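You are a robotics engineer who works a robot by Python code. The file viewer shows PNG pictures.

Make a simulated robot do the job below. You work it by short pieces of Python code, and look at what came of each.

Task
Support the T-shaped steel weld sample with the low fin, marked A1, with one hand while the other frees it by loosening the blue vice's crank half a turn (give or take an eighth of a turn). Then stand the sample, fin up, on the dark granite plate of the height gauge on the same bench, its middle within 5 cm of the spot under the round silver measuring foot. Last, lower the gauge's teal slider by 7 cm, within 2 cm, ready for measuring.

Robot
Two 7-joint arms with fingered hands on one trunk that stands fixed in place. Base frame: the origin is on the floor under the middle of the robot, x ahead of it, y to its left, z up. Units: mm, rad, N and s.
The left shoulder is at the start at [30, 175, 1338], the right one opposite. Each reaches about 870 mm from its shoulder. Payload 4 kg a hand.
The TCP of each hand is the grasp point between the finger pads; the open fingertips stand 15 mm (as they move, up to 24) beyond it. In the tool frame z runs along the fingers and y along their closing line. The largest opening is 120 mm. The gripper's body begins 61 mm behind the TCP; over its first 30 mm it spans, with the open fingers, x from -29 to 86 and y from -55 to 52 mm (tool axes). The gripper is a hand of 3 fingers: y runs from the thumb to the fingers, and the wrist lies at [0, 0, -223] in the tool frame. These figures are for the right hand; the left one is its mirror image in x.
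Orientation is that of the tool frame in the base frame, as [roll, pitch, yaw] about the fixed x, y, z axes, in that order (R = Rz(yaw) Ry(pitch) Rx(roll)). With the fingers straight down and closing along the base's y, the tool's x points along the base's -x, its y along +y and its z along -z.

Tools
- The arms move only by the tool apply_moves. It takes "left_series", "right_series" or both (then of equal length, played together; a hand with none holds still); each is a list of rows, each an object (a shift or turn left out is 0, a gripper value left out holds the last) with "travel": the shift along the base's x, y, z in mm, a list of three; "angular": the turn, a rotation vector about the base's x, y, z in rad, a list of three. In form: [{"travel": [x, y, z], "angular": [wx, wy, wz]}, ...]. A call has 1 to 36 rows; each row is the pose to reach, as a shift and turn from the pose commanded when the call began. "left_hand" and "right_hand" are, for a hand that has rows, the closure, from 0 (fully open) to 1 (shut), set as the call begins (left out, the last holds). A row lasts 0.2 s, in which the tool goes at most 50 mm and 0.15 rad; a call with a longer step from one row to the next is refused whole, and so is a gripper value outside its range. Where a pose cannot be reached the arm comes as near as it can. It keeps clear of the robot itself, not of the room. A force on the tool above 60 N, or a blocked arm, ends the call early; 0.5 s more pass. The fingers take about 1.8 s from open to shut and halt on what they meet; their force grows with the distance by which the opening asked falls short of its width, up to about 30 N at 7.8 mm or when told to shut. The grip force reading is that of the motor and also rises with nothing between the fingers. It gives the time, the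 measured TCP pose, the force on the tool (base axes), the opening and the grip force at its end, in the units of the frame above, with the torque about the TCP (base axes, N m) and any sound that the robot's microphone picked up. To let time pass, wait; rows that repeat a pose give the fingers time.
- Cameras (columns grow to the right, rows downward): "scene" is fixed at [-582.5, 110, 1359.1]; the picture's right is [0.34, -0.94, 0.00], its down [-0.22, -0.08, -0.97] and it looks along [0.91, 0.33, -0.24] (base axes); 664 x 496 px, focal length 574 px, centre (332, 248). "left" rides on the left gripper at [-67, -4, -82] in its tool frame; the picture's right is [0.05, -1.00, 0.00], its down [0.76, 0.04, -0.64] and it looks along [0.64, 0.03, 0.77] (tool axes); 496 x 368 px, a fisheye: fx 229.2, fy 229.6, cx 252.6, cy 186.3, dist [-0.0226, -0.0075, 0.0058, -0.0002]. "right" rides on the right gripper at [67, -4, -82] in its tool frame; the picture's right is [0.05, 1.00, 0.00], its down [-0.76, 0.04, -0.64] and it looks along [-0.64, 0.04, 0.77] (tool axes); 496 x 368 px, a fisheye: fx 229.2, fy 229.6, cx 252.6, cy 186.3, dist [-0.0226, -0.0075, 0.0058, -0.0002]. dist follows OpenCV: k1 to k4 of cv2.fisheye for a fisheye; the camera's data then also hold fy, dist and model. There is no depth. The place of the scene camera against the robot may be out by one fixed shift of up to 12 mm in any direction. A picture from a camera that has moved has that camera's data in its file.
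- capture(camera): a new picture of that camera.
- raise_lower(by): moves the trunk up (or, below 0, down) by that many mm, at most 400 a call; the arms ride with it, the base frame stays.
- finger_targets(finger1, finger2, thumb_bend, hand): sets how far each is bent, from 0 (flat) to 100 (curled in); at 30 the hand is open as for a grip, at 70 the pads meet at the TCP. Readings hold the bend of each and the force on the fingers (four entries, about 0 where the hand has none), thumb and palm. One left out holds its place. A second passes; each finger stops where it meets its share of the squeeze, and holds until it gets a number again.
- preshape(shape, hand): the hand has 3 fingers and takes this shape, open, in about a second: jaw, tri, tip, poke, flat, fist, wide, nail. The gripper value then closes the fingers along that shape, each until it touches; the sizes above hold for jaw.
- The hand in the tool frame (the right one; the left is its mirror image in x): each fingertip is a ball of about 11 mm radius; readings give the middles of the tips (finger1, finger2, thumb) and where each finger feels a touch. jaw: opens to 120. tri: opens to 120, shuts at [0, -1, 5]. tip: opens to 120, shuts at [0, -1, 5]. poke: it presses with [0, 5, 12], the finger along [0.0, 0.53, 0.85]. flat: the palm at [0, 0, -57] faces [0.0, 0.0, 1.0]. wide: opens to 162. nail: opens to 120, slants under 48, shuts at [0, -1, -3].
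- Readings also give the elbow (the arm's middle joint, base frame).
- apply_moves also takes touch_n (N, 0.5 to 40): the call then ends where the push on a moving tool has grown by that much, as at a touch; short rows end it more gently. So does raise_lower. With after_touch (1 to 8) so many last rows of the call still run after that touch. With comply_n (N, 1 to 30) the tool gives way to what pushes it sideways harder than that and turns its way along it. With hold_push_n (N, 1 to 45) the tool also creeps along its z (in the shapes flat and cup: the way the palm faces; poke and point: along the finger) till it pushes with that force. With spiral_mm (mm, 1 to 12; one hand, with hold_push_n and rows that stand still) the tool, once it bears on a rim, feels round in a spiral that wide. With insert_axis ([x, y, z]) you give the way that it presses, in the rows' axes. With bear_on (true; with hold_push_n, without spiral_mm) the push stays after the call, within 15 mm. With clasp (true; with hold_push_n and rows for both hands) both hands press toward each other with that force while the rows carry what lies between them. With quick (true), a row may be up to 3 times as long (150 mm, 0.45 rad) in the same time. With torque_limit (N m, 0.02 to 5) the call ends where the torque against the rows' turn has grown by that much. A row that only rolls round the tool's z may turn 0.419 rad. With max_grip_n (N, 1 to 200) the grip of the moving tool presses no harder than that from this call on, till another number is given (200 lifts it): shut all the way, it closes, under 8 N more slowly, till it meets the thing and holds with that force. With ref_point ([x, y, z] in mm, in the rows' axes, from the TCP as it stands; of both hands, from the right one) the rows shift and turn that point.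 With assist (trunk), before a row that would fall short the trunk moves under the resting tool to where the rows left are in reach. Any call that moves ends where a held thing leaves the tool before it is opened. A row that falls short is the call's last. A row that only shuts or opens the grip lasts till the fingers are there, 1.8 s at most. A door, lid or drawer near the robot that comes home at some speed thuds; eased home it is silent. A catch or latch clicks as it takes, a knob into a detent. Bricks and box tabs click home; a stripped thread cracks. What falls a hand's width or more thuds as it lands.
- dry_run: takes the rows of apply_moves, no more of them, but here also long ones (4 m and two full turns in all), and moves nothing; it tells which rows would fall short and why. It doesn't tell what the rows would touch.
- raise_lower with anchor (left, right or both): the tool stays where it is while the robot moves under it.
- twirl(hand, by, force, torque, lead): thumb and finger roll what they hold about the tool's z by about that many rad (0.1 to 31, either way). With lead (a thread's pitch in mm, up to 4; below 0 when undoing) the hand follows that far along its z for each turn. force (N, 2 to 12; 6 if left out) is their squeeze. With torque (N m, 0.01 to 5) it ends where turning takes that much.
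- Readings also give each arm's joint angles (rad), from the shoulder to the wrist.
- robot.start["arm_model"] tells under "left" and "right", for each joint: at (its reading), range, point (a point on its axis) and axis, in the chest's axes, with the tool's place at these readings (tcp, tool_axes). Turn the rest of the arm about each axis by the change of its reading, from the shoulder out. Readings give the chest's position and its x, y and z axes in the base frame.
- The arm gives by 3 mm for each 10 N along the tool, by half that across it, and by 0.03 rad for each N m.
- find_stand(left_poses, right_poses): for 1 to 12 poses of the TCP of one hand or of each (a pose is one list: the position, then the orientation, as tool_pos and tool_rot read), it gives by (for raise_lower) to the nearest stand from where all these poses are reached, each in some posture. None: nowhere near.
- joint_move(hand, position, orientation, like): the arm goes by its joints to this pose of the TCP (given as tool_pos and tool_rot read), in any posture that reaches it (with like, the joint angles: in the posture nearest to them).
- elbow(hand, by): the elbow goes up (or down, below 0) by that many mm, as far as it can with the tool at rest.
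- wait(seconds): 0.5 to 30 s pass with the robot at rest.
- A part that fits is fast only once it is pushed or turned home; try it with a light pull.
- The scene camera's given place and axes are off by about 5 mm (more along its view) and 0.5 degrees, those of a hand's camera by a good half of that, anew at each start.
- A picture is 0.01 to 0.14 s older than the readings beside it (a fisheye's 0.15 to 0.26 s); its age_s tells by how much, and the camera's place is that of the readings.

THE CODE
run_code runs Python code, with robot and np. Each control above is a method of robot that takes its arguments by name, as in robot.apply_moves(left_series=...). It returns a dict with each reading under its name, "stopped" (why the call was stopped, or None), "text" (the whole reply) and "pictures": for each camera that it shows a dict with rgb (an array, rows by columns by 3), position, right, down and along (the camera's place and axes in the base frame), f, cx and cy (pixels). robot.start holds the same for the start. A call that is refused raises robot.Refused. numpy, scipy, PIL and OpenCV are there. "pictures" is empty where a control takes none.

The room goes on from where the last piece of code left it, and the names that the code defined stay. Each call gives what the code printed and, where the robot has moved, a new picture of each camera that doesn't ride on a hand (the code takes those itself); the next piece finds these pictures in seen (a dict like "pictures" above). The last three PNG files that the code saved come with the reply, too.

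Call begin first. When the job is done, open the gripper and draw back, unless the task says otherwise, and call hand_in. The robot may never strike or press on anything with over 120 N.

Request:
begin()

```text
The code runs in /workdir/runs/start0.
t: 0.0
left_tool_pos: [315.0, 377.0, 1381.4]
left_tool_rot: [3.141, 0.0, 3.141]
left_ft_force: [0.6, 0.3, -0.3]
left_wrist_torque: [0.01, 0.0, 0.04]
left_opening: 119.8
left_finger_force: 0.1
left_shape: jaw
left_bend: [30.0, 30.0, 30.0]
left_finger forces: [0.1, 0.0, 0.0, 0.0, 0.0, 0.1]
left_fingertips: [[-15.3, 71.6, 5.1], [15.2, 70.8, 5.1], [-0.1, -72.5, 2.6]]
left_joint angles: [0.269, -0.131, -0.059, 1.874, -0.353, 1.299, 1.323]
left_elbow: [21.8, 289.7, 1655.3]
right_tool_pos: [447.6, 21.0, 1315.6]
right_tool_rot: [-3.141, 0.0, -3.14]
right_ft_force: [-0.9, 0.3, 0.0]
right_wrist_torque: [0.02, 0.0, 0.0]
right_opening: 120.2
right_finger_force: 0.0
right_shape: jaw
right_bend: [30.0, 30.0, 30.0]
right_finger forces: [0.0, 0.0, 0.1, 0.1, 0.1, 0.0]
right_fingertips: [[15.0, 69.8, 4.8], [-15.8, 70.6, 4.8], [-0.3, -71.3, 2.3]]
right_joint angles: [-0.429, 0.578, 0.164, 1.581, -0.407, 1.218, -0.81]
right_elbow: [220.2, -177.1, 1612.9]
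trunk travel left (down, up): [-400.0, 140.0]
chest position: [-0.4, -0.0, 1338.6]
chest axes: [[1.0, 0.0004, -0.0003], [-0.0004, 1.0, -0.0001], [0.0003, 0.0001, 1.0]]
at 0 s; pictures: scene
```

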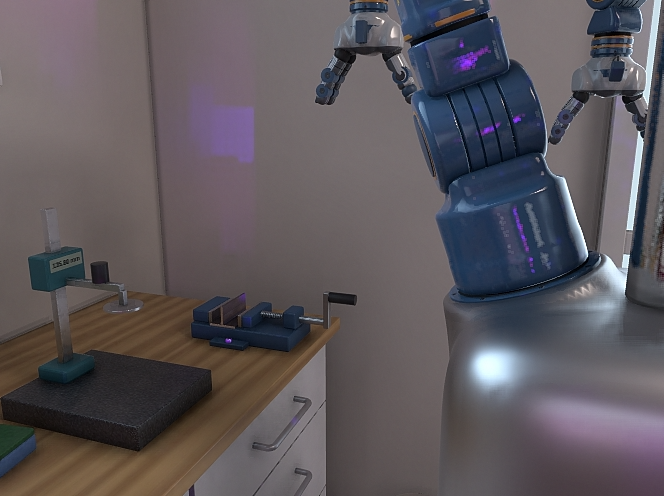

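```python
from PIL import Image
import cv2, json
def save(p,name,s=2,box=None):
    im=Image.fromarray(p['rgb'])
    if box: im=im.crop(box)
    im=im.resize((int(im.width*s),int(im.height*s)),Image.LANCZOS); im.save(name)
print(robot.start.keys())
print(robot.start['arm_model'])
S0=robot.start['pictures']['scene']
print({k:v for k,v in S0.items() if k!='rgb'})
L=robot.capture(camera='left'); R=robot.capture(camera='right')
print(L['text'])
print({k:v for k,v in L['pictures']['left'].items() if k!='rgb'})
save(L['pictures']['left'],'l.png'); save(R['pictures']['right'],'r.png'); save(S0,'s.png',3,(0,180,400,496))
```

```text
dict_keys(['stopped', 'text', 't', 'left_tool_pos', 'left_tool_rot', 'left_ft_force', 'left_wrist_torque', 'left_opening', 'left_finger_force', 'left_shape', 'left_bend', 'left_finger forces', 'left_fingertips', 'left_joint angles', 'left_elbow', 'right_tool_pos', 'right_tool_rot', 'right_ft_force', 'right_wrist_torque', 'right_opening', 'right_finger_force', 'right_shape', 'right_bend', 'right_finger forces', 'right_fingertips', 'right_joint angles', 'right_elbow', 'trunk travel left (down, up)', 'chest position', 'chest axes', 'pictures', 'arm_model'])
{'left': {'at': [0.26843, -0.13142, -0.05917, 1.87501, -0.35203, 1.29765, 1.32244], 'range': [[-2.25147, 2.25147], [-1.46608, 2.05949], [-2.56563, 2.56563], [0.03491, 2.56563], [-2.86234, 2.86234], [-2.00713, 2.00713], [-3.00197, 3.00197]], 'point': [[29.7, 120.1, -150.1], [29.6, 174.9, 0.2], [17.0, 205.6, 94.4], [21.3, 289.6, 314.6], [118.8, 327.2, 320.6], [313.8, 376.7, 264.3], [313.8, 376.7, 194.3]], 'axis': [[-0.0003, 0.3429, 0.9394], [-0.2651, 0.9058, -0.3307], [0.1266, -0.3073, -0.9432], [-0.3211, 0.8869, -0.332], [-0.9334, -0.237, 0.2695], [-0.2461, 0.9692, 0.0], [-0.0002, 0.0, 1.0]], 'slides':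 [False, False, False, False, False, False, False], 'tcp': [313.8, 376.7, 41.7], 'tool_axes': [[-1.0, -0.0003, -0.0002], [-0.0003, 1.0, 0.0], [0.0002, 0.0, -1.0]]}, 'right': {'at': [-0.42848, 0.57718, 0.16406, 1.58074, -0.40719, 1.21789, -0.80931], 'range': [[-2.25147, 2.25147], [-1.46608, 2.05949], [-2.56563, 2.56563], [0.03491, 2.56563], [-2.86234, 2.86234], [-2.00713, 2.00713], [-3.00197, 3.00197]], 'point': [[29.7, -120.2, -150.1], [29.6, -175.1, 0.2], [79.1, -182.5, 86.6], [219.3, -176.6, 276.0], [304.2, -115.3, 273.1], [446.1, 19.9, 200.9], [446.1, 20.0, 130.9]], 'axis': [[0.0003, 0.343, -0.9394], [-0.4156, 0.8544, 0.3118], [0.496, -0.0744, 0.8651], [-0.5346, 0.7589, 0.3718], [0.6792, 0.6476, -0.3453], [-0.69, 0.7238, 0.0002], [0.0001, 0.0004, -1.0]], 'slides': [False, False, False, False, False, False, False], 'tcp': [446.1, 20.0, -21.7], 'tool_axes': [[-1.0, 0.0001, -0.0001], [0.0001, 1.0, 0.0004], [0.0001, 0.0004, -1.0]]}}
{'position': array([-582.5,  110. , 1359.1]), 'right': array([ 0.3386, -0.9409,  0.    ]), 'down': array([-0.2241, -0.0806, -0.9712]), 'along': array([ 0.9139,  0.3288, -0.2382]), 'f': 574.1, 'cx': 332.0, 'cy': 248.0, 'age_s': 0.09}
taken
{'position': array([ 382.6,  373.2, 1461.9]), 'right': array([-0.0529, -0.9986, -0.0015]), 'down': array([-0.7649,  0.0397,  0.643 ]), 'along': array([-0.642 ,  0.0352, -0.7659]), 'f': 229.2, 'cx': 252.6, 'cy': 186.3, 'fy': 229.6, 'dist': array([-0.0226, -0.0075,  0.0058, -0.0002]), 'model': 'fisheye', 'age_s': 0.169}
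at 0 s; pictures: l.png, r.png, s.png
```

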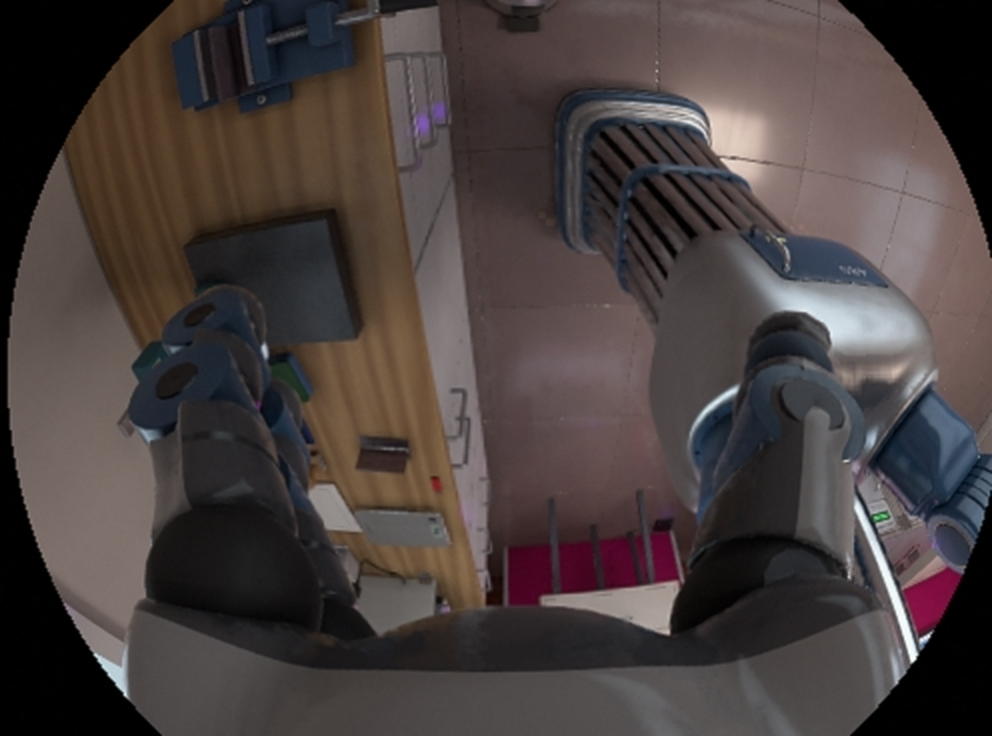

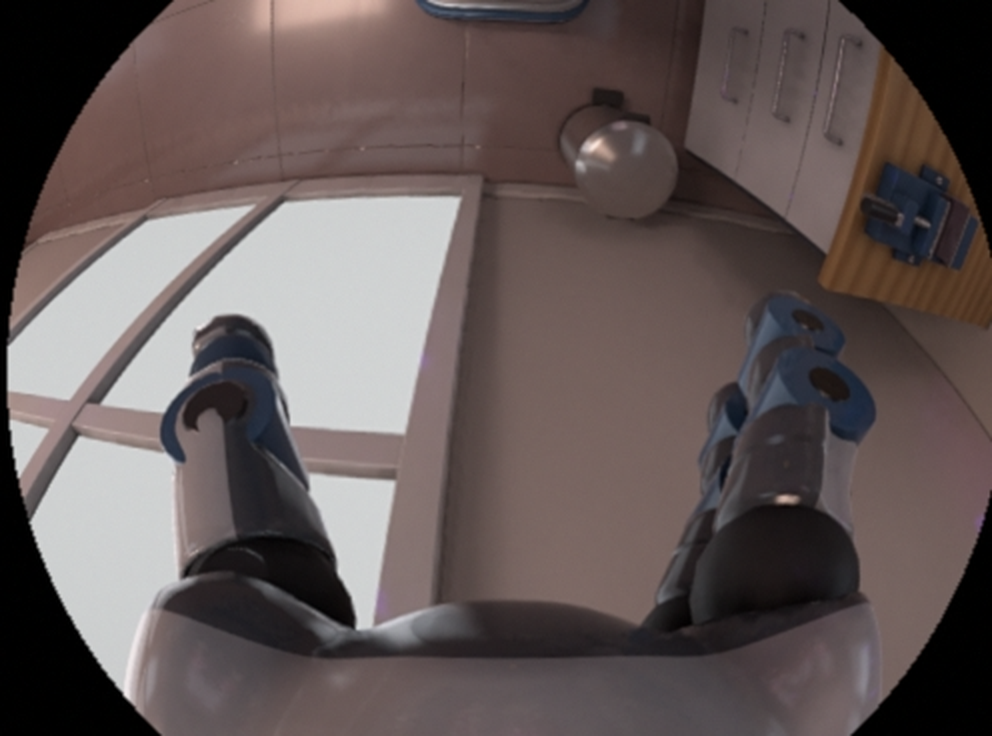

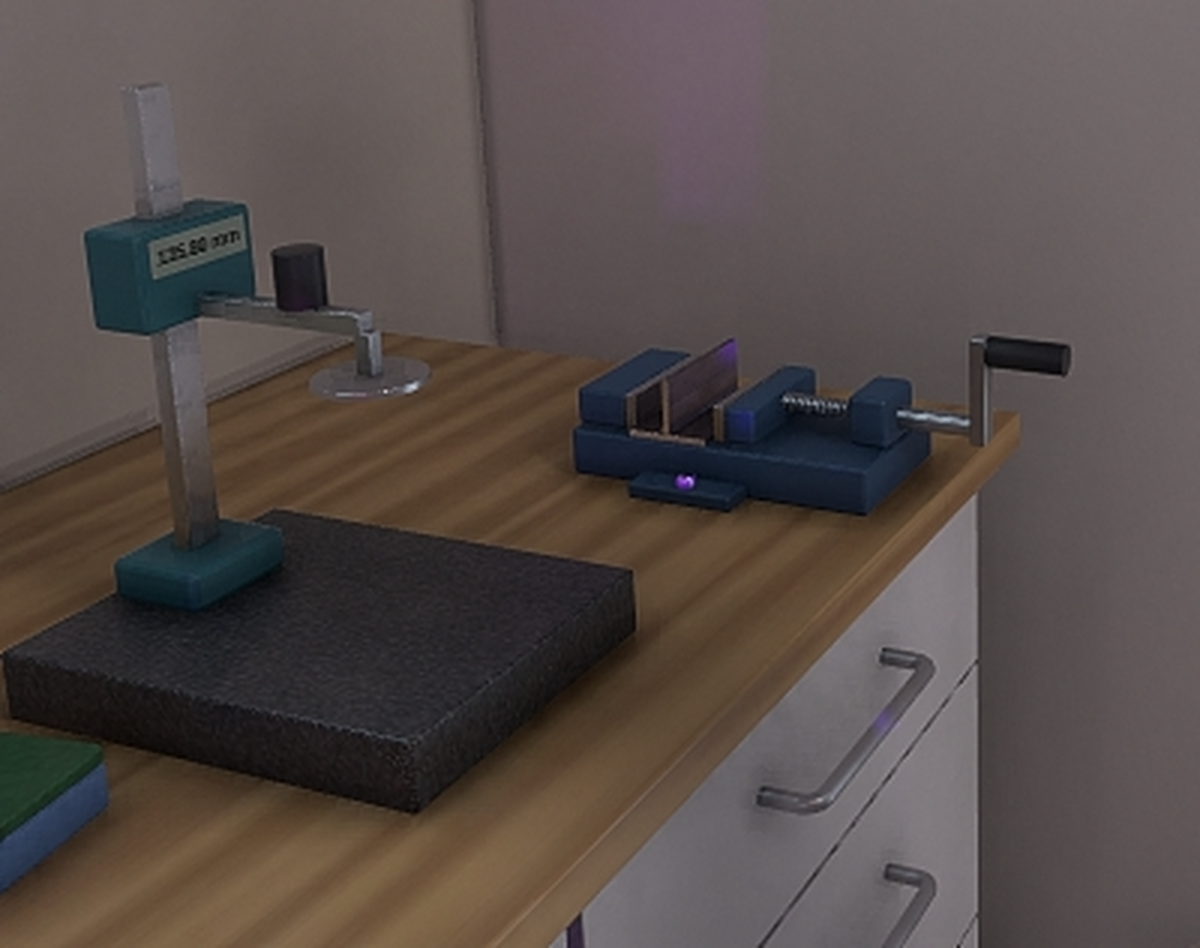

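```python
from scipy.spatial.transform import Rotation as Rot
np.set_printoptions(precision=3,suppress=True)
def ray(p,u,v):
    if p.get('model')=='fisheye':
        K=np.array([[p['f'],0,p['cx']],[0,p['fy'],p['cy']],[0,0,1.]])
        x=(u-p['cx'])/p['f']; y=(v-p['cy'])/p['fy']; rd=np.hypot(x,y); k=p['dist']; th=rd
        for i in range(30):
            th=rd/(1+k[0]*th**2+k[1]*th**4+k[2]*th**6+k[3]*th**8)
        s=np.sin(th)/max(rd,1e-9)
        d=np.array([x*s,y*s,np.cos(th)])
    else:
        d=np.array([(u-p['cx'])/p['f'],(v-p['cy'])/p['f'],1.])
    w=d[0]*np.array(p['right'])+d[1]*np.array(p['down'])+d[2]*np.array(p['along'])
    return np.array(p['position'],float),w/np.linalg.norm(w)
def proj(p,X):
    d=np.array(X,float)-p['position']; x,y,z=d@p['right'],d@p['down'],d@p['along']
    if p.get('model')=='fisheye':
        r=np.hypot(x,y); th=np.arctan2(r,z); k=p['dist']
        rd=th*(1+k[0]*th**2+k[1]*th**4+k[2]*th**6+k[3]*th**8)
        return np.array([p['cx']+p['f']*rd*x/max(r,1e-9),p['cy']+p['fy']*rd*y/max(r,1e-9)])
    return np.array([p['cx']+p['f']*x/z,p['cy']+p['f']*y/z])
def tri(*obs):
    A=np.zeros((3,3));b=np.zeros(3);rs=[]
    for p,u,v in obs:
        o,d=ray(p,u,v);M=np.eye(3)-np.outer(d,d);A+=M;b+=M@o;rs.append((o,d))
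    X=np.linalg.solve(A,b)
    return X,[round(float(np.linalg.norm(np.cross(X-o,d))),1) for o,d in rs]
def onz(p,u,v,z):
    o,d=ray(p,u,v);return o+d*(z-o[2])/d[2]
def onplane(p,u,v,P,n):
    o,d=ray(p,u,v);return o+d*((np.array(P)-o)@n)/(d@n)
L0=L['pictures']['left'];R0=R['pictures']['right']
sc=lambda u,v:(u/3,180+v/3)
# granite corners (top)
print(tri((S0,*sc(633,570)),(L0,333/2,209/2)))
print(tri((S0,*sc(416,738)),(L0,359/2,338/2)))
print(tri((S0,*sc(275,510)),(L0,186/2,248/2)))
print('knob end',tri((S0,*sc(1068,358)),(R0,866/2,205/2)))
print('bench corner',tri((S0,*sc(1018,413)),(R0,822/2,283/2)))
print('bolt',tri((S0,*sc(686,482)),(L0,261/2,100/2),(R0,938/2,181/2)))
```

```text
(array([209.629, 612.65 , 914.514]), [5.4, 5.4])
(array([  9.353, 613.273, 922.186]), [0.3, 0.3])
(array([200.462, 868.083, 920.409]), [0.8, 0.8])
knob end (array([449.587, 431.546, 990.418]), [1.1, 1.1])
bench corner (array([612.274, 518.679, 878.667]), [4.2, 4.2])
bolt (array([380.395, 685.352, 894.953]), [3.6, 3.0, 0.8])
at 0 s; pictures: none, as the robot has not moved
```

```python
last=dict(robot.start)
def upd(r):
    global last
    for k,v in r.items():
        if k!='pictures': last[k]=v
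    return r
def pose(h):
    return np.array(last[h+'_tool_pos'],float),Rot.from_euler('xyz',last[h+'_tool_rot'])
def Rax(z,y):
    z=np.array(z,float);z/=np.linalg.norm(z);y=np.array(y,float);y=y-z*(y@z);y/=np.linalg.norm(y)
    return Rot.from_matrix(np.c_[np.cross(y,z),y,z])
def rows_to(h,P=None,R=None,step=40,astep=0.12,n=None):
    p0,r0=pose(h)
    d=np.zeros(3) if P is None else np.array(P,float)-p0
    w=np.zeros(3) if R is None else (R*r0.inv()).as_rotvec()
    if n is None: n=int(max(1,np.ceil(np.linalg.norm(d)/step),np.ceil(np.linalg.norm(w)/astep)))
    return [{'travel':(d*(i+1)/n).tolist(),'angular':(w*(i+1)/n).tolist()} for i in range(n)]
def brief(r,hs=('left','right')):
    print('t',r.get('t'),'stopped:',r.get('stopped'))
    for h in hs:
        print(h,'pos',r.get(h+'_tool_pos'),'rot',r.get(h+'_tool_rot'),'F',r.get(h+'_ft_force'),'T',r.get(h+'_wrist_torque'),'open',r.get(h+'_opening'),'ff',r.get(h+'_finger_force'),'elb',r.get(h+'_elbow'))
    ex=[l for l in r['text'].split('\n') if not any(l.startswith(k) for k in ('left_','right_','t:','trunk travel','chest'))]
    if ex: print('\n'.join(ex))
def go(h,P=None,R=None,step=40,astep=0.12,**kw):
    rows=rows_to(h,P,R,step,astep)
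    r=upd(robot.apply_moves(**{h+'_series':rows},**kw)); brief(r,(h,)); return r
def dry(h,P=None,R=None):
    print(robot.dry_run(**{h+'_series':rows_to(h,P,R)})['text'])
def cap(c,name=None,s=2):
    p=robot.capture(camera=c)['pictures'][c]
    if name: save(p,name,s)
    return p
def eul(R): return R.as_euler('xyz').tolist()
Rd=Rax([0,0,-1],[0,1,0])
print('col top',tri((S0,*sc(143,87)),(L0,125/2,425/2)))
dry('left',[460,650,1200],Rd)
```

```text
col top (array([ 107.157,  834.244, 1202.26 ]), [1.0, 1.0])
every row is in reach
left fingertips at the last pose, as now bent (base frame): [[474.0, 721.0, 1193.0], [444.0, 721.0, 1193.0], [459.0, 578.0, 1195.0]]
at 0 s; pictures: scene
```

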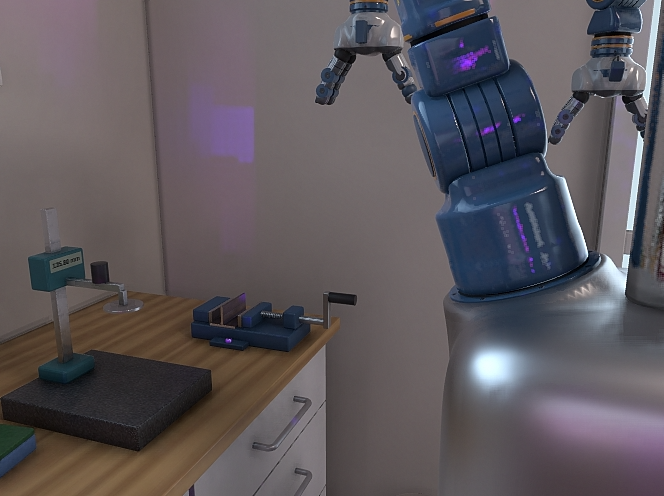

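```python
go('left',[460,640,1170],Rd)
L1=cap('left','l.png')
```

```text
t 2.7 stopped: None
left pos [458.3, 637.8, 1168.3] rot [-3.14, -0.002, 3.141] F [0.8, -0.3, 0.0] T [0.01, 0.0, 0.02] open 119.8 ff 0.1 elb [247.6, 416.9, 1418.5]
left joints allow a turn about the tool's z of: [3.84, -2.269]
at 3 s; pictures: scene, l.png
```

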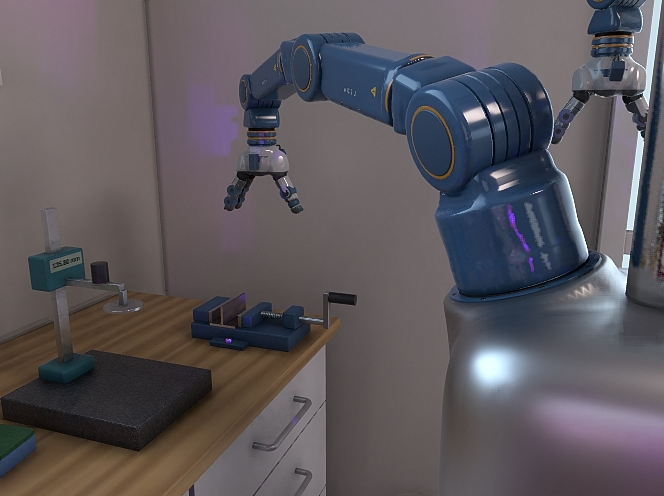

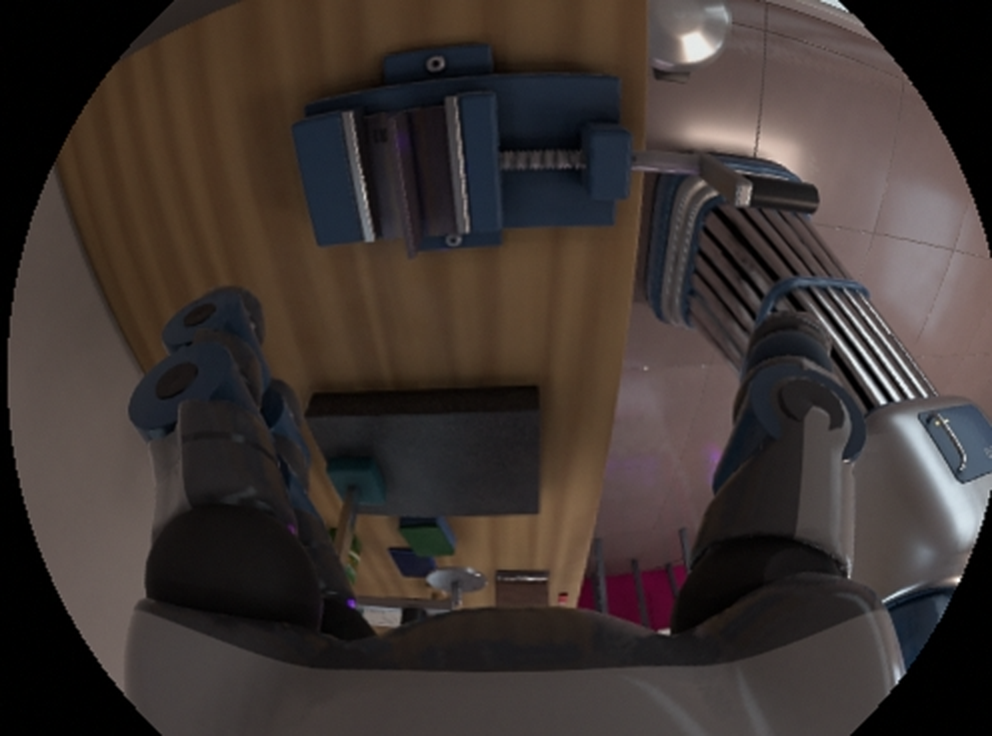

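```python
save(L1,'a.png',5,(135,10,420,140))
r=upd(robot.raise_lower(by=-80)); brief(r); print(r['chest position'])
go('left',[450,715,1075],Rd)
L2=cap('left','l.png')
save(L2,'b.png',5,(140,20,380,220))
```

```text
t 4.2 stopped: None
left pos [460.5, 639.3, 1087.7] rot [3.141, 0.0, 3.141] F [0.2, 0.6, 1.1] T [0.0, -0.02, -0.02] open 119.8 ff 0.1 elb [248.1, 414.8, 1341.8]
right pos [446.2, 20.2, 1237.3] rot [3.14, 0.0, -3.14] F [0.3, 0.7, -0.1] T [-0.01, -0.03, 0.04] open 120.2 ff 0.1 elb [218.8, -178.1, 1535.7]
[0.2, 0.3, 1258.1]
t 5.1 stopped: None
left pos [456.0, 655.3, 1084.5] rot [3.141, 0.0, 3.141] F [0.0, 0.3, -0.3] T [-0.01, 0.01, -0.02] open 119.8 ff 0.0 elb [250.9, 425.4, 1276.6]
left hand out of reach, approached as far as the arm can: row 1 (row 1: the arm is stretched; short by 23.0 mm and 0.0 rad)
left joints allow a turn about the tool's z of: [3.665, -2.269]
at 5 s; pictures: scene, a.png, l.png, b.png
```

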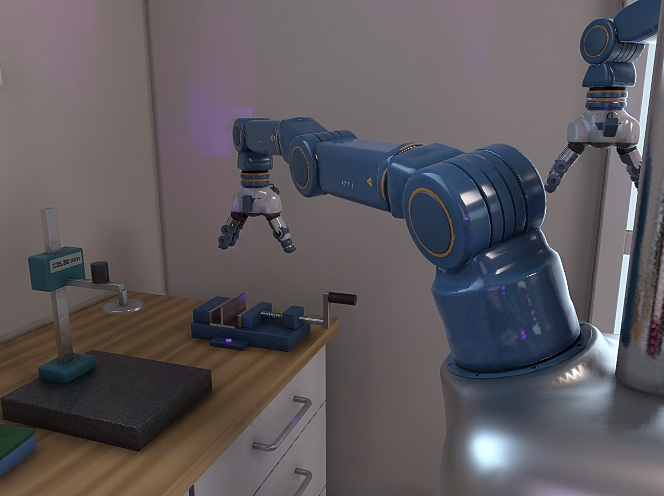

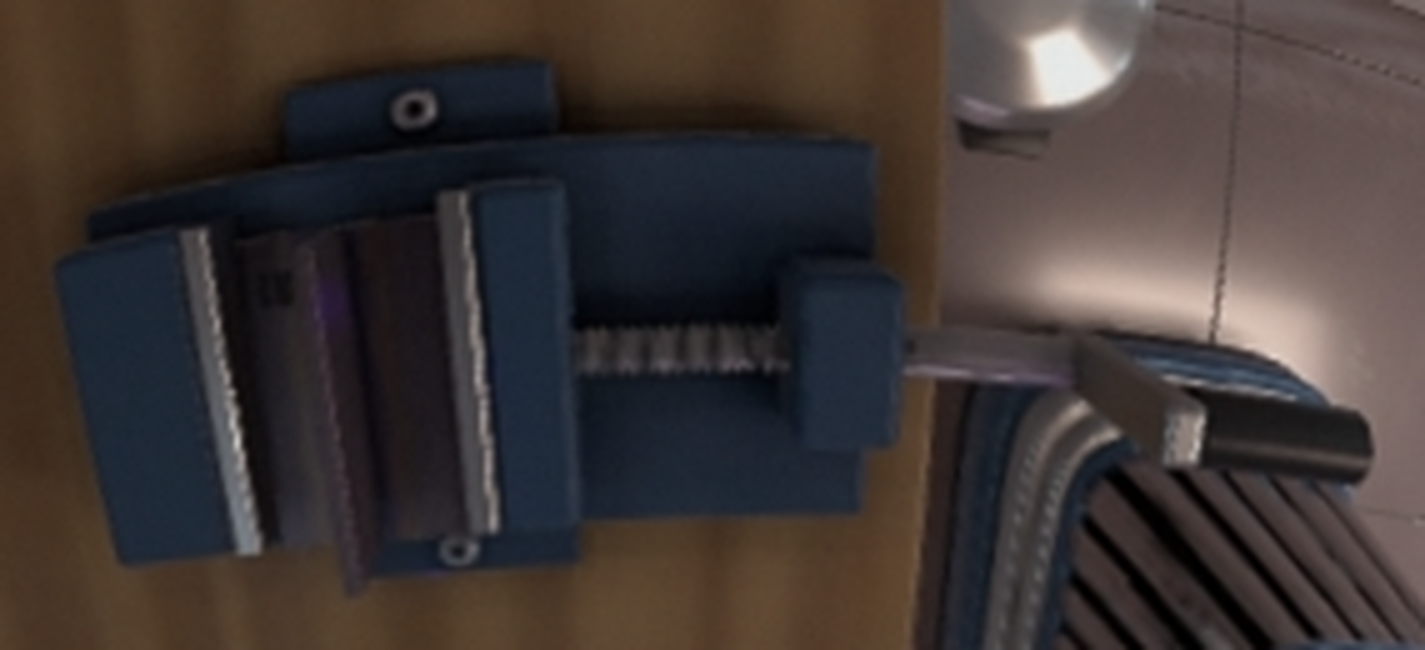

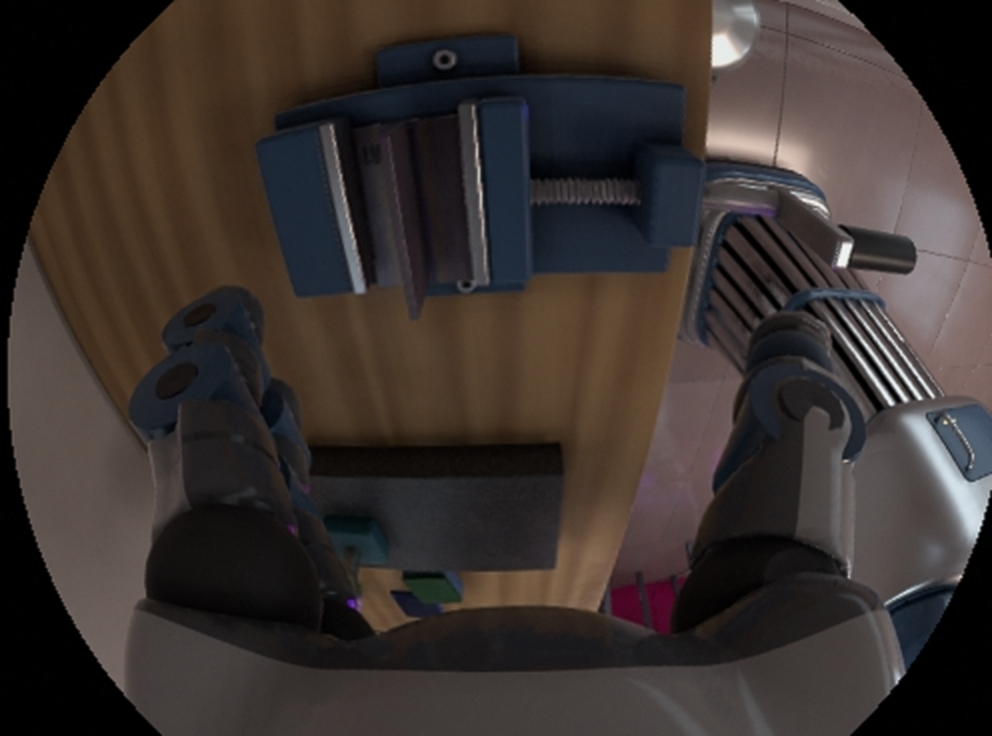

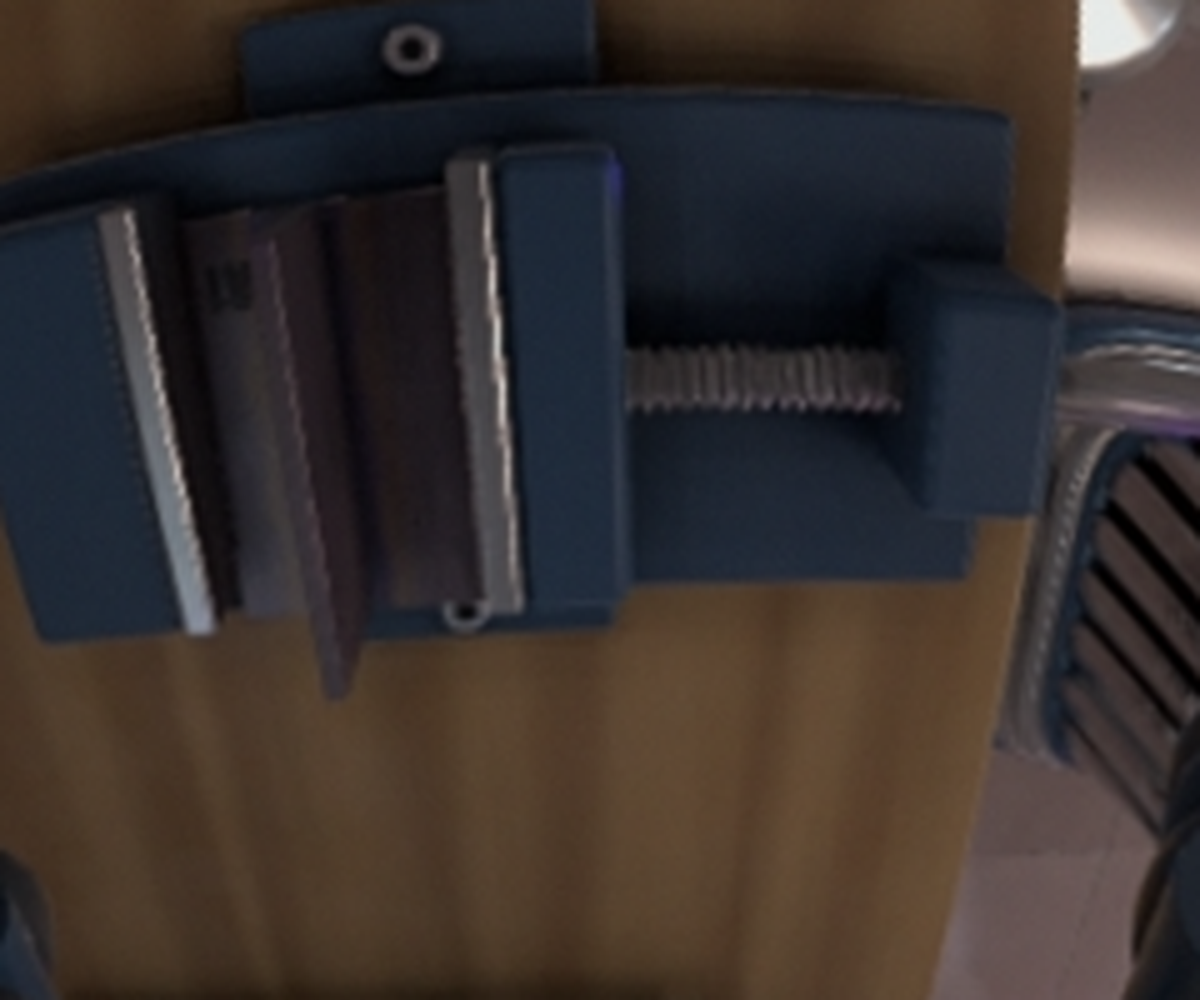

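```python
a=lambda u,v:(L1,135+u/5,10+v/5); b=lambda u,v:(L2,140+u/5,20+v/5); s=lambda u,v:(S0,u/3,180+v/3); l2=lambda u,v:(L2,u/2,v/2)
print('fin near top',tri(a(352,596),b(335,697),s(665,381)),tri(a(352,596),b(335,697)))
print('fin far top',tri(a(305,250),b(262,243),s(733,340)))
print('fixed jaw near top',tri(a(247,553),b(200,633),s(630,392)))
print('moving jaw near top',tri(a(485,532),b(505,612),s(718,406)))
print('bolt near',tri(a(459,550),b(466,611),s(686,482)))
print('bolt far',tri(a(414,108),b(412,49)))
print('crank arm top',tri(a(1183,433),l2(843,248),s(978,338)))
print('knob end',tri(a(1365,445),l2(911,255),s(1068,358),(R0,866/2,205/2)))
print('shaft at block',tri(a(905,355),l2(704,195),s(900,417)))
print('shaft at arm',tri(a(1075,360),l2(778,203),s(970,425)))
print('screw at jaw',tri(a(575,352),b(628,381),s(783,402)))
print('screw at nut',tri(a(785,350),b(897,380),s(851,409)))
print(robot.dry_run(left_series=[{'travel':[0,0,0]}])['text'])
save(S0,'s.png',8,(185,280,365,360))
```

```text
fin near top (array([392.231, 706.844, 961.461]), [2.7, 2.1, 4.8]) (array([392.39 , 708.408, 964.265]), [0.4, 0.4])
fin far top (array([491.22 , 706.68 , 959.266]), [1.8, 1.9, 3.7])
fixed jaw near top (array([402.183, 740.589, 945.869]), [2.5, 1.8, 4.2])
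moving jaw near top (array([400.711, 670.112, 943.93 ]), [2.0, 1.6, 3.6])
bolt near (array([375.676, 684.357, 896.364]), [2.8, 2.0, 4.8])
bolt far (array([523.909, 681.369, 930.5  ]), [0.3, 0.3])
crank arm top (array([449.623, 492.647, 997.633]), [0.7, 2.3, 1.7])
knob end (array([449.902, 429.515, 992.372]), [0.9, 2.7, 2.9, 1.2])
shaft at block (array([448.43, 548.96, 934.41]), [1.5, 3.7, 2.3])
shaft at arm (array([449.336, 497.699, 935.217]), [0.9, 2.6, 2.5])
screw at jaw (array([449.238, 642.353, 932.6  ]), [1.1, 0.7, 0.8])
screw at nut (array([448.747, 585.789, 934.906]), [0.7, 1.8, 2.4])
every row is in reach
left fingertips at the last pose, as now bent (base frame): [[472.0, 726.0, 1080.0], [442.0, 726.0, 1080.0], [457.0, 583.0, 1082.0]]
at 5 s; pictures: scene, s.png
```

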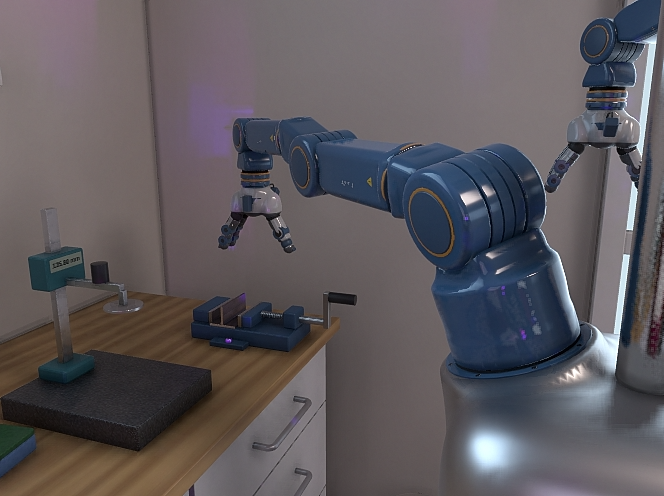

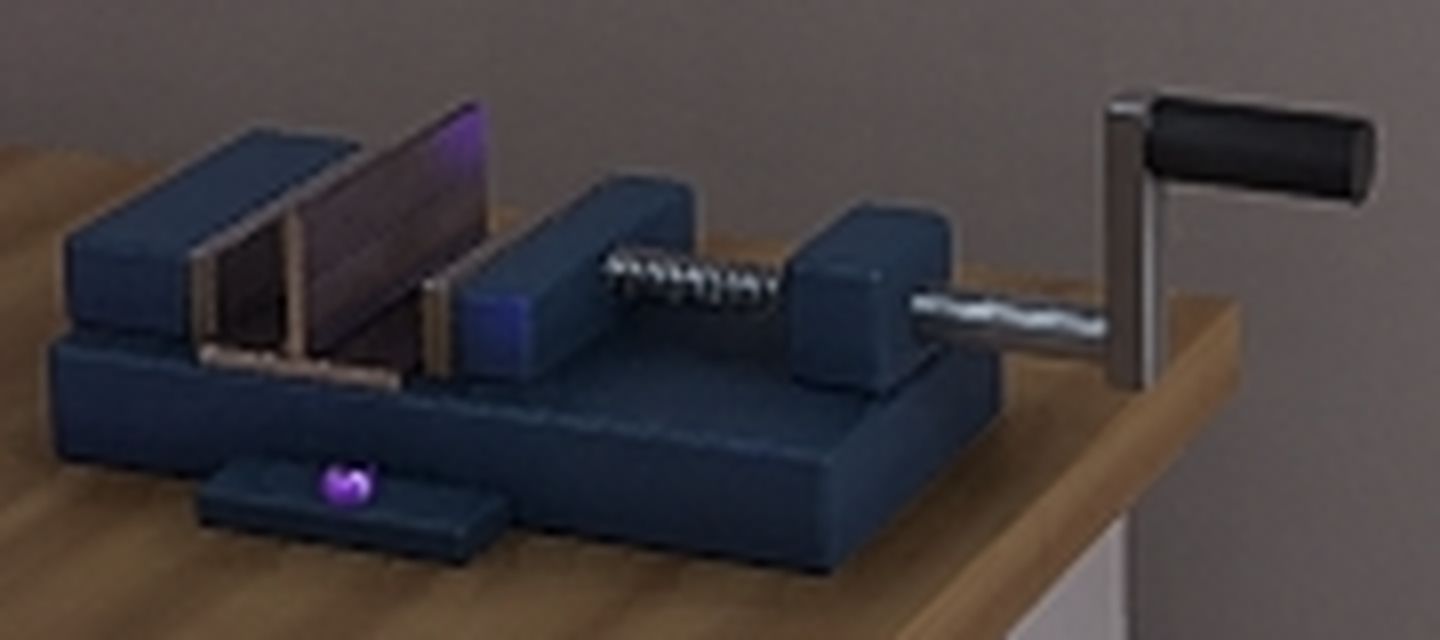

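```python
th=np.radians(25)
Rg=Rax([np.sin(th),0,-np.cos(th)],[0,-1,0])
Rp=Rot.from_euler('z',np.pi/2)*Rg
def crankpose(phi,R0_,y=455,c=(449,934),rad=58):
    Q=Rot.from_rotvec([0,-phi,0])
    return np.array([c[0],y,c[1]])+Q.apply([0,0,rad]),Q*R0_
for nm,yy in (('y=+x',[1,0,0]),('y=-x',[-1,0,0]),('y=+z',[0,0,1]),('y=-z',[0,0,-1])):
    Rc0=Rax([0,1,0],yy)
    rp=[list(crankpose(f,Rc0)[0])+eul(crankpose(f,Rc0)[1]) for f in np.linspace(0,np.pi,5)]
    print(nm,robot.find_stand(left_poses=[[442,707,950]+eul(Rg),[442,707,1020]+eul(Rg),[107,670,950]+eul(Rp)],right_poses=rp)['text'])
```

```text
solution.py:74: UserWarning: Gimbal lock detected. Setting third angle to zero since it is not possible to uniquely determine all angles.
y=+x by: None
y=-x by: None
y=+z by: None
y=-z by: None
at 5 s; pictures: scene
```

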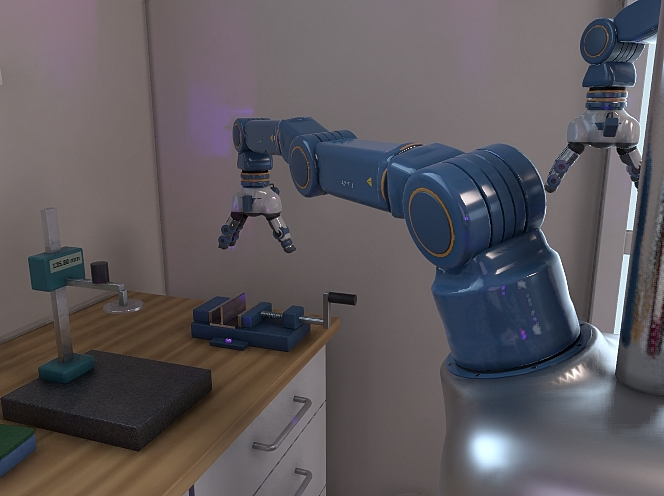

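```python
import warnings; warnings.filterwarnings('ignore')
for p in [[442,707,950]+eul(Rg),[442,707,1020]+eul(Rg),[107,670,950]+eul(Rp)]:
    print(np.round(p,2),robot.find_stand(left_poses=[p])['text'])
for nm,yy in (('y=+x',[1,0,0]),('y=-x',[-1,0,0])):
    Rc0=Rax([0,1,0],yy)
    for f in np.linspace(0,np.pi,3):
        p=list(crankpose(f,Rc0)[0])+eul(crankpose(f,Rc0)[1])
        print(nm,np.round(p,2),robot.find_stand(right_poses=[p])['text'])
```

```text
[442.   707.   950.     3.14  -0.44   0.  ] by: None
[ 442.    707.   1020.      3.14   -0.44    0.  ] by: None
[107.   670.   950.     3.14  -0.44   1.57] by: 0.0
y=+x [449.   455.   992.    -1.57  -1.57   0.  ] by: -200.0
y=+x [391.   455.   934.     1.57  -0.     3.14] by: -300.0
y=+x [449.   455.   876.    -1.57   1.57   0.  ] by: -300.0
y=-x [449.   455.   992.    -1.57   1.57   0.  ] by: -200.0
y=-x [391.   455.   934.    -1.57   0.     0.  ] by: -300.0
y=-x [449.   455.   876.    -1.57  -1.57   0.  ] by: -300.0
at 5 s; pictures: scene
```

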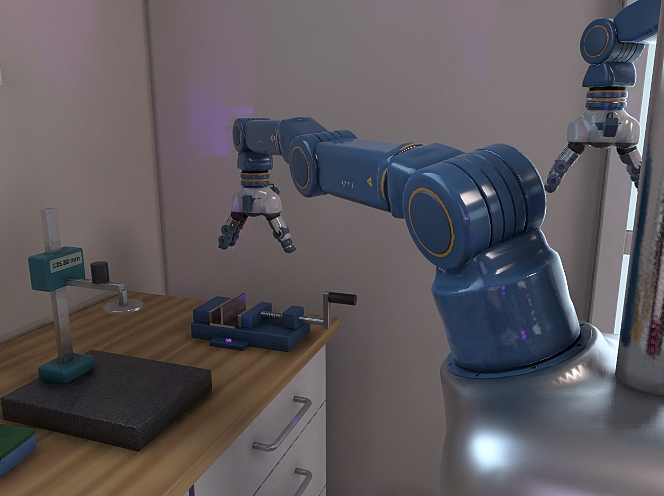

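```python
AM=robot.start['arm_model']
def fk(h,q,chest=None):
    m=AM[h]; R=np.eye(3); t=np.zeros(3); pts=[]
    for i in range(7):
        p=np.array(m['point'][i]); ax=np.array(m['axis'][i]); ax=ax/np.linalg.norm(ax)
        pts.append(R@p+t)
        Ri=Rot.from_rotvec(ax*(q[i]-m['at'][i])).as_matrix()
        t=R@(p-Ri@p)+t; R=R@Ri
    c=np.array(last['chest position'] if chest is None else chest)
    return R@np.array(m['tcp'])+t+c, R@np.array(m['tool_axes']).T, np.array(pts)+c
print(fk('left',last['left_joint angles'])[:2],last['left_tool_pos'],last['left_joint angles'])
for deg in (20,25,30,35,45):
  for sy in (1,-1):
    t_=np.radians(deg); R_=Rax([np.sin(t_),0,-np.cos(t_)],[0,sy,0])
    print(deg,sy,robot.find_stand(left_poses=[[442,707,950]+eul(R_)])['text'])
Rg2=Rax([np.sin(th),0,-np.cos(th)],[0,1,0])
dry('left',[442,707,1020],Rg2)
```

```text
(array([ 457.399,  654.279, 1085.814]), array([[-1.   , -0.001,  0.001],
       [-0.001,  1.   ,  0.   ],
       [-0.001,  0.   , -1.   ]])) [456.0, 655.3, 1084.5] [0.78, 1.148, -0.145, 0.18, -0.103, 1.557, 0.737]
20 1 by: None
20 -1 by: None
25 1 by: None
25 -1 by: None
30 1 by: -100.0
30 -1 by: -100.0
35 1 by: -100.0
35 -1 by: -100.0
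45 1 by: -100.0
45 -1 by: -100.0
every row is in reach
left fingertips at the last pose, as now bent (base frame): [[459.0, 778.0, 1022.0], [431.0, 778.0, 1010.0], [444.0, 635.0, 1018.0]]
at 5 s; pictures: scene
```

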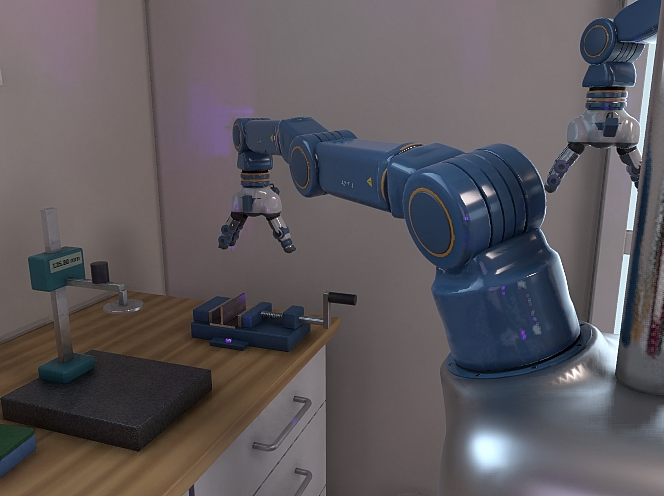

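```python
th=np.radians(28)
Rg=Rax([np.sin(th),0,-np.cos(th)],[0,-1,0])
Rp=Rot.from_euler('z',np.pi/2)*Rg
Rmid=Rd*Rot.from_rotvec([0,0,np.pi/2])
go('left',[400,620,1110],Rmid)
go('left',[390,680,1080],Rg)
print(last['left_joint angles'])
r=upd(robot.raise_lower(by=-200,anchor='left')); brief(r); print(r['chest position'],r['left_joint angles'])
L3=cap('left','l.png')
```

```text
t 8.4 stopped: None
left pos [401.8, 620.2, 1110.8] rot [-3.139, -0.002, 1.572] F [-0.3, -0.6, 0.2] T [0.0, -0.01, 0.01] open 119.8 ff 0.2 elb [183.5, 420.7, 1428.8]
left joints allow a turn about the tool's z of: [2.443, -4.189]
t 11.7 stopped: None
left pos [388.9, 678.4, 1080.4] rot [3.138, -0.489, -0.002] F [1.1, -0.1, -0.3] T [0.03, -0.02, 0.04] open 119.8 ff 0.1 elb [82.0, 477.1, 1389.5]
left joints allow a turn about the tool's z of: [0.698, -6.283]
[1.461, 0.737, 0.705, 1.216, -0.288, 0.773, -2.538]
t 15.2 stopped: None
left pos [389.6, 679.8, 1079.4] rot [3.138, -0.49, 0.002] F [0.3, 0.2, 0.8] T [0.01, 0.0, 0.01] open 119.8 ff 0.0 elb [90.4, 439.6, 1253.2]
right pos [445.4, 19.9, 1037.4] rot [-3.141, 0.0, -3.14] F [0.6, 0.6, 0.0] T [-0.03, -0.02, -0.02] open 120.2 ff 0.1 elb [219.1, -179.4, 1335.9]
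[-0.3, -0.6, 1058.0] [1.382, 0.532, 0.752, 0.915, -0.232, 1.229, -2.457]
at 15 s; pictures: scene, l.png
```

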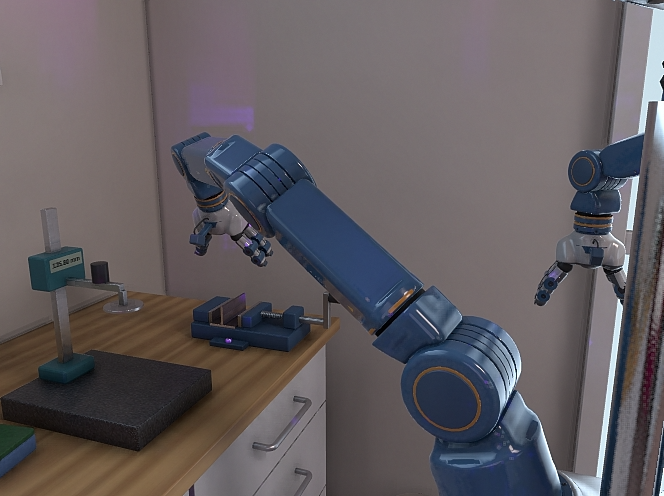

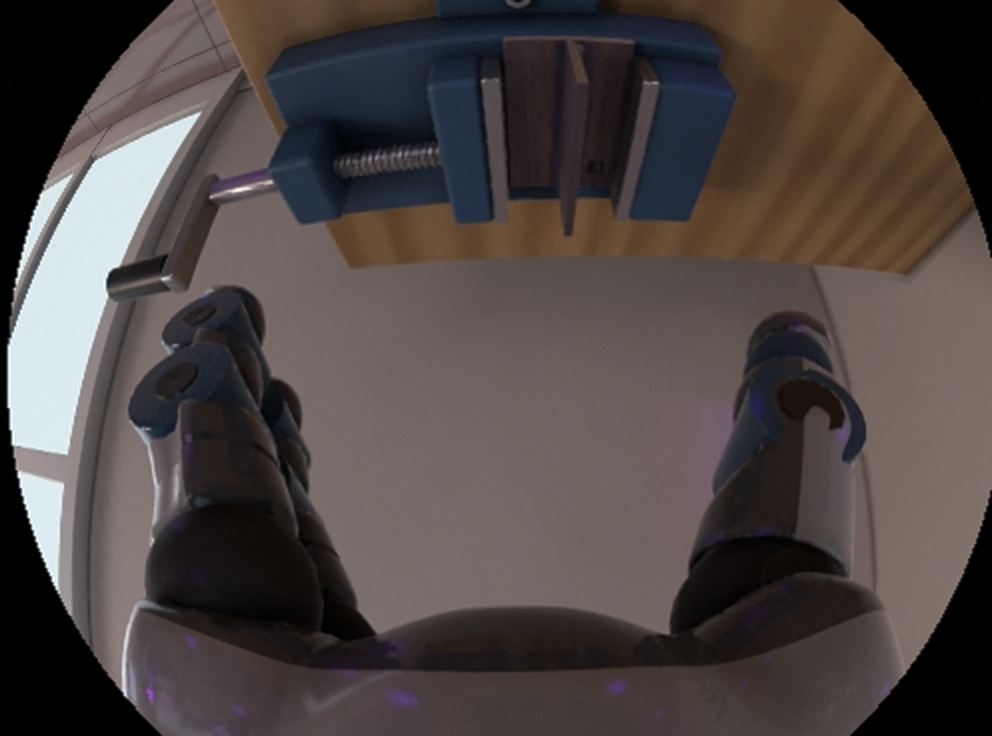

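```python
save(L3,'a.png',12,(150,55,245,105)); save(L3,'b.png',8,(225,5,345,125))
def path_rows(h,poses):
    p0,r0=pose(h)
    return [{'travel':(np.array(P)-p0).tolist(),'angular':(R*r0.inv()).as_rotvec().tolist()} for P,R in poses]
for nm,yy in (('y=+x',[1,0,0]),('y=-x',[-1,0,0]),('y=+z',[0,0,1]),('y=-z',[0,0,-1])):
    Rc0=Rax([0,1,0],yy)
    poses=[([449,330,992],Rc0)]+[crankpose(f,Rc0) for f in np.linspace(0,np.pi,9)]
    print(nm,Rc0.as_matrix()[:,0],robot.dry_run(right_series=path_rows('right',poses))['text'])
```

```text
y=+x [0. 0. 1.] right hand would fall short: row 9, 10 (row 9: joint 2, 7 at its end (1 is at the shoulder); short by 4.0 mm and 0.052 rad; another posture of the arm reaches the last pose; with assist the robot looks for a place from which the rows are in reach)
right fingertips at the last pose, as now bent (base frame): [[380.0, 460.0, 860.0], [380.0, 460.0, 890.0], [522.0, 458.0, 875.0]]
y=-x [ 0.  0. -1.] right hand would fall short: row 7, 9, 10 (row 7: the arm can't take that pose from this posture; short by 17.0 mm and 4.381 rad; another posture of the arm reaches the last pose; with assist the robot looks for a place from which the rows are in reach)
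right fingertips at the last pose, as now bent (base frame): [[520.0, 460.0, 890.0], [520.0, 460.0, 860.0], [378.0, 458.0, 875.0]]
y=+z [-1.  0.  0.] right hand would fall short: row 7, 8, 9, 10 (row 7: joint 2, 7 at its end (1 is at the shoulder); short by 8.0 mm and 0.105 rad; another posture of the arm reaches the last pose; with assist the robot looks for a place from which the rows are in reach)
right fingertips at the last pose, as now bent (base frame): [[465.0, 460.0, 805.0], [435.0, 460.0, 805.0], [450.0, 458.0, 947.0]]
y=-z [1. 0. 0.] right hand would fall short: row 3, 4, 5, 6, 7, 8, 9, 10 (row 3: the arm is stretched; short by 14.0 mm and 3.735 rad; another posture of the arm reaches the last pose; with assist the robot looks for a place from which the rows are in reach)
right fingertips at the last pose, as now bent (base frame): [[435.0, 460.0, 945.0], [465.0, 460.0, 945.0], [450.0, 458.0, 803.0]]
at 15 s; pictures: scene, a.png, b.png
```

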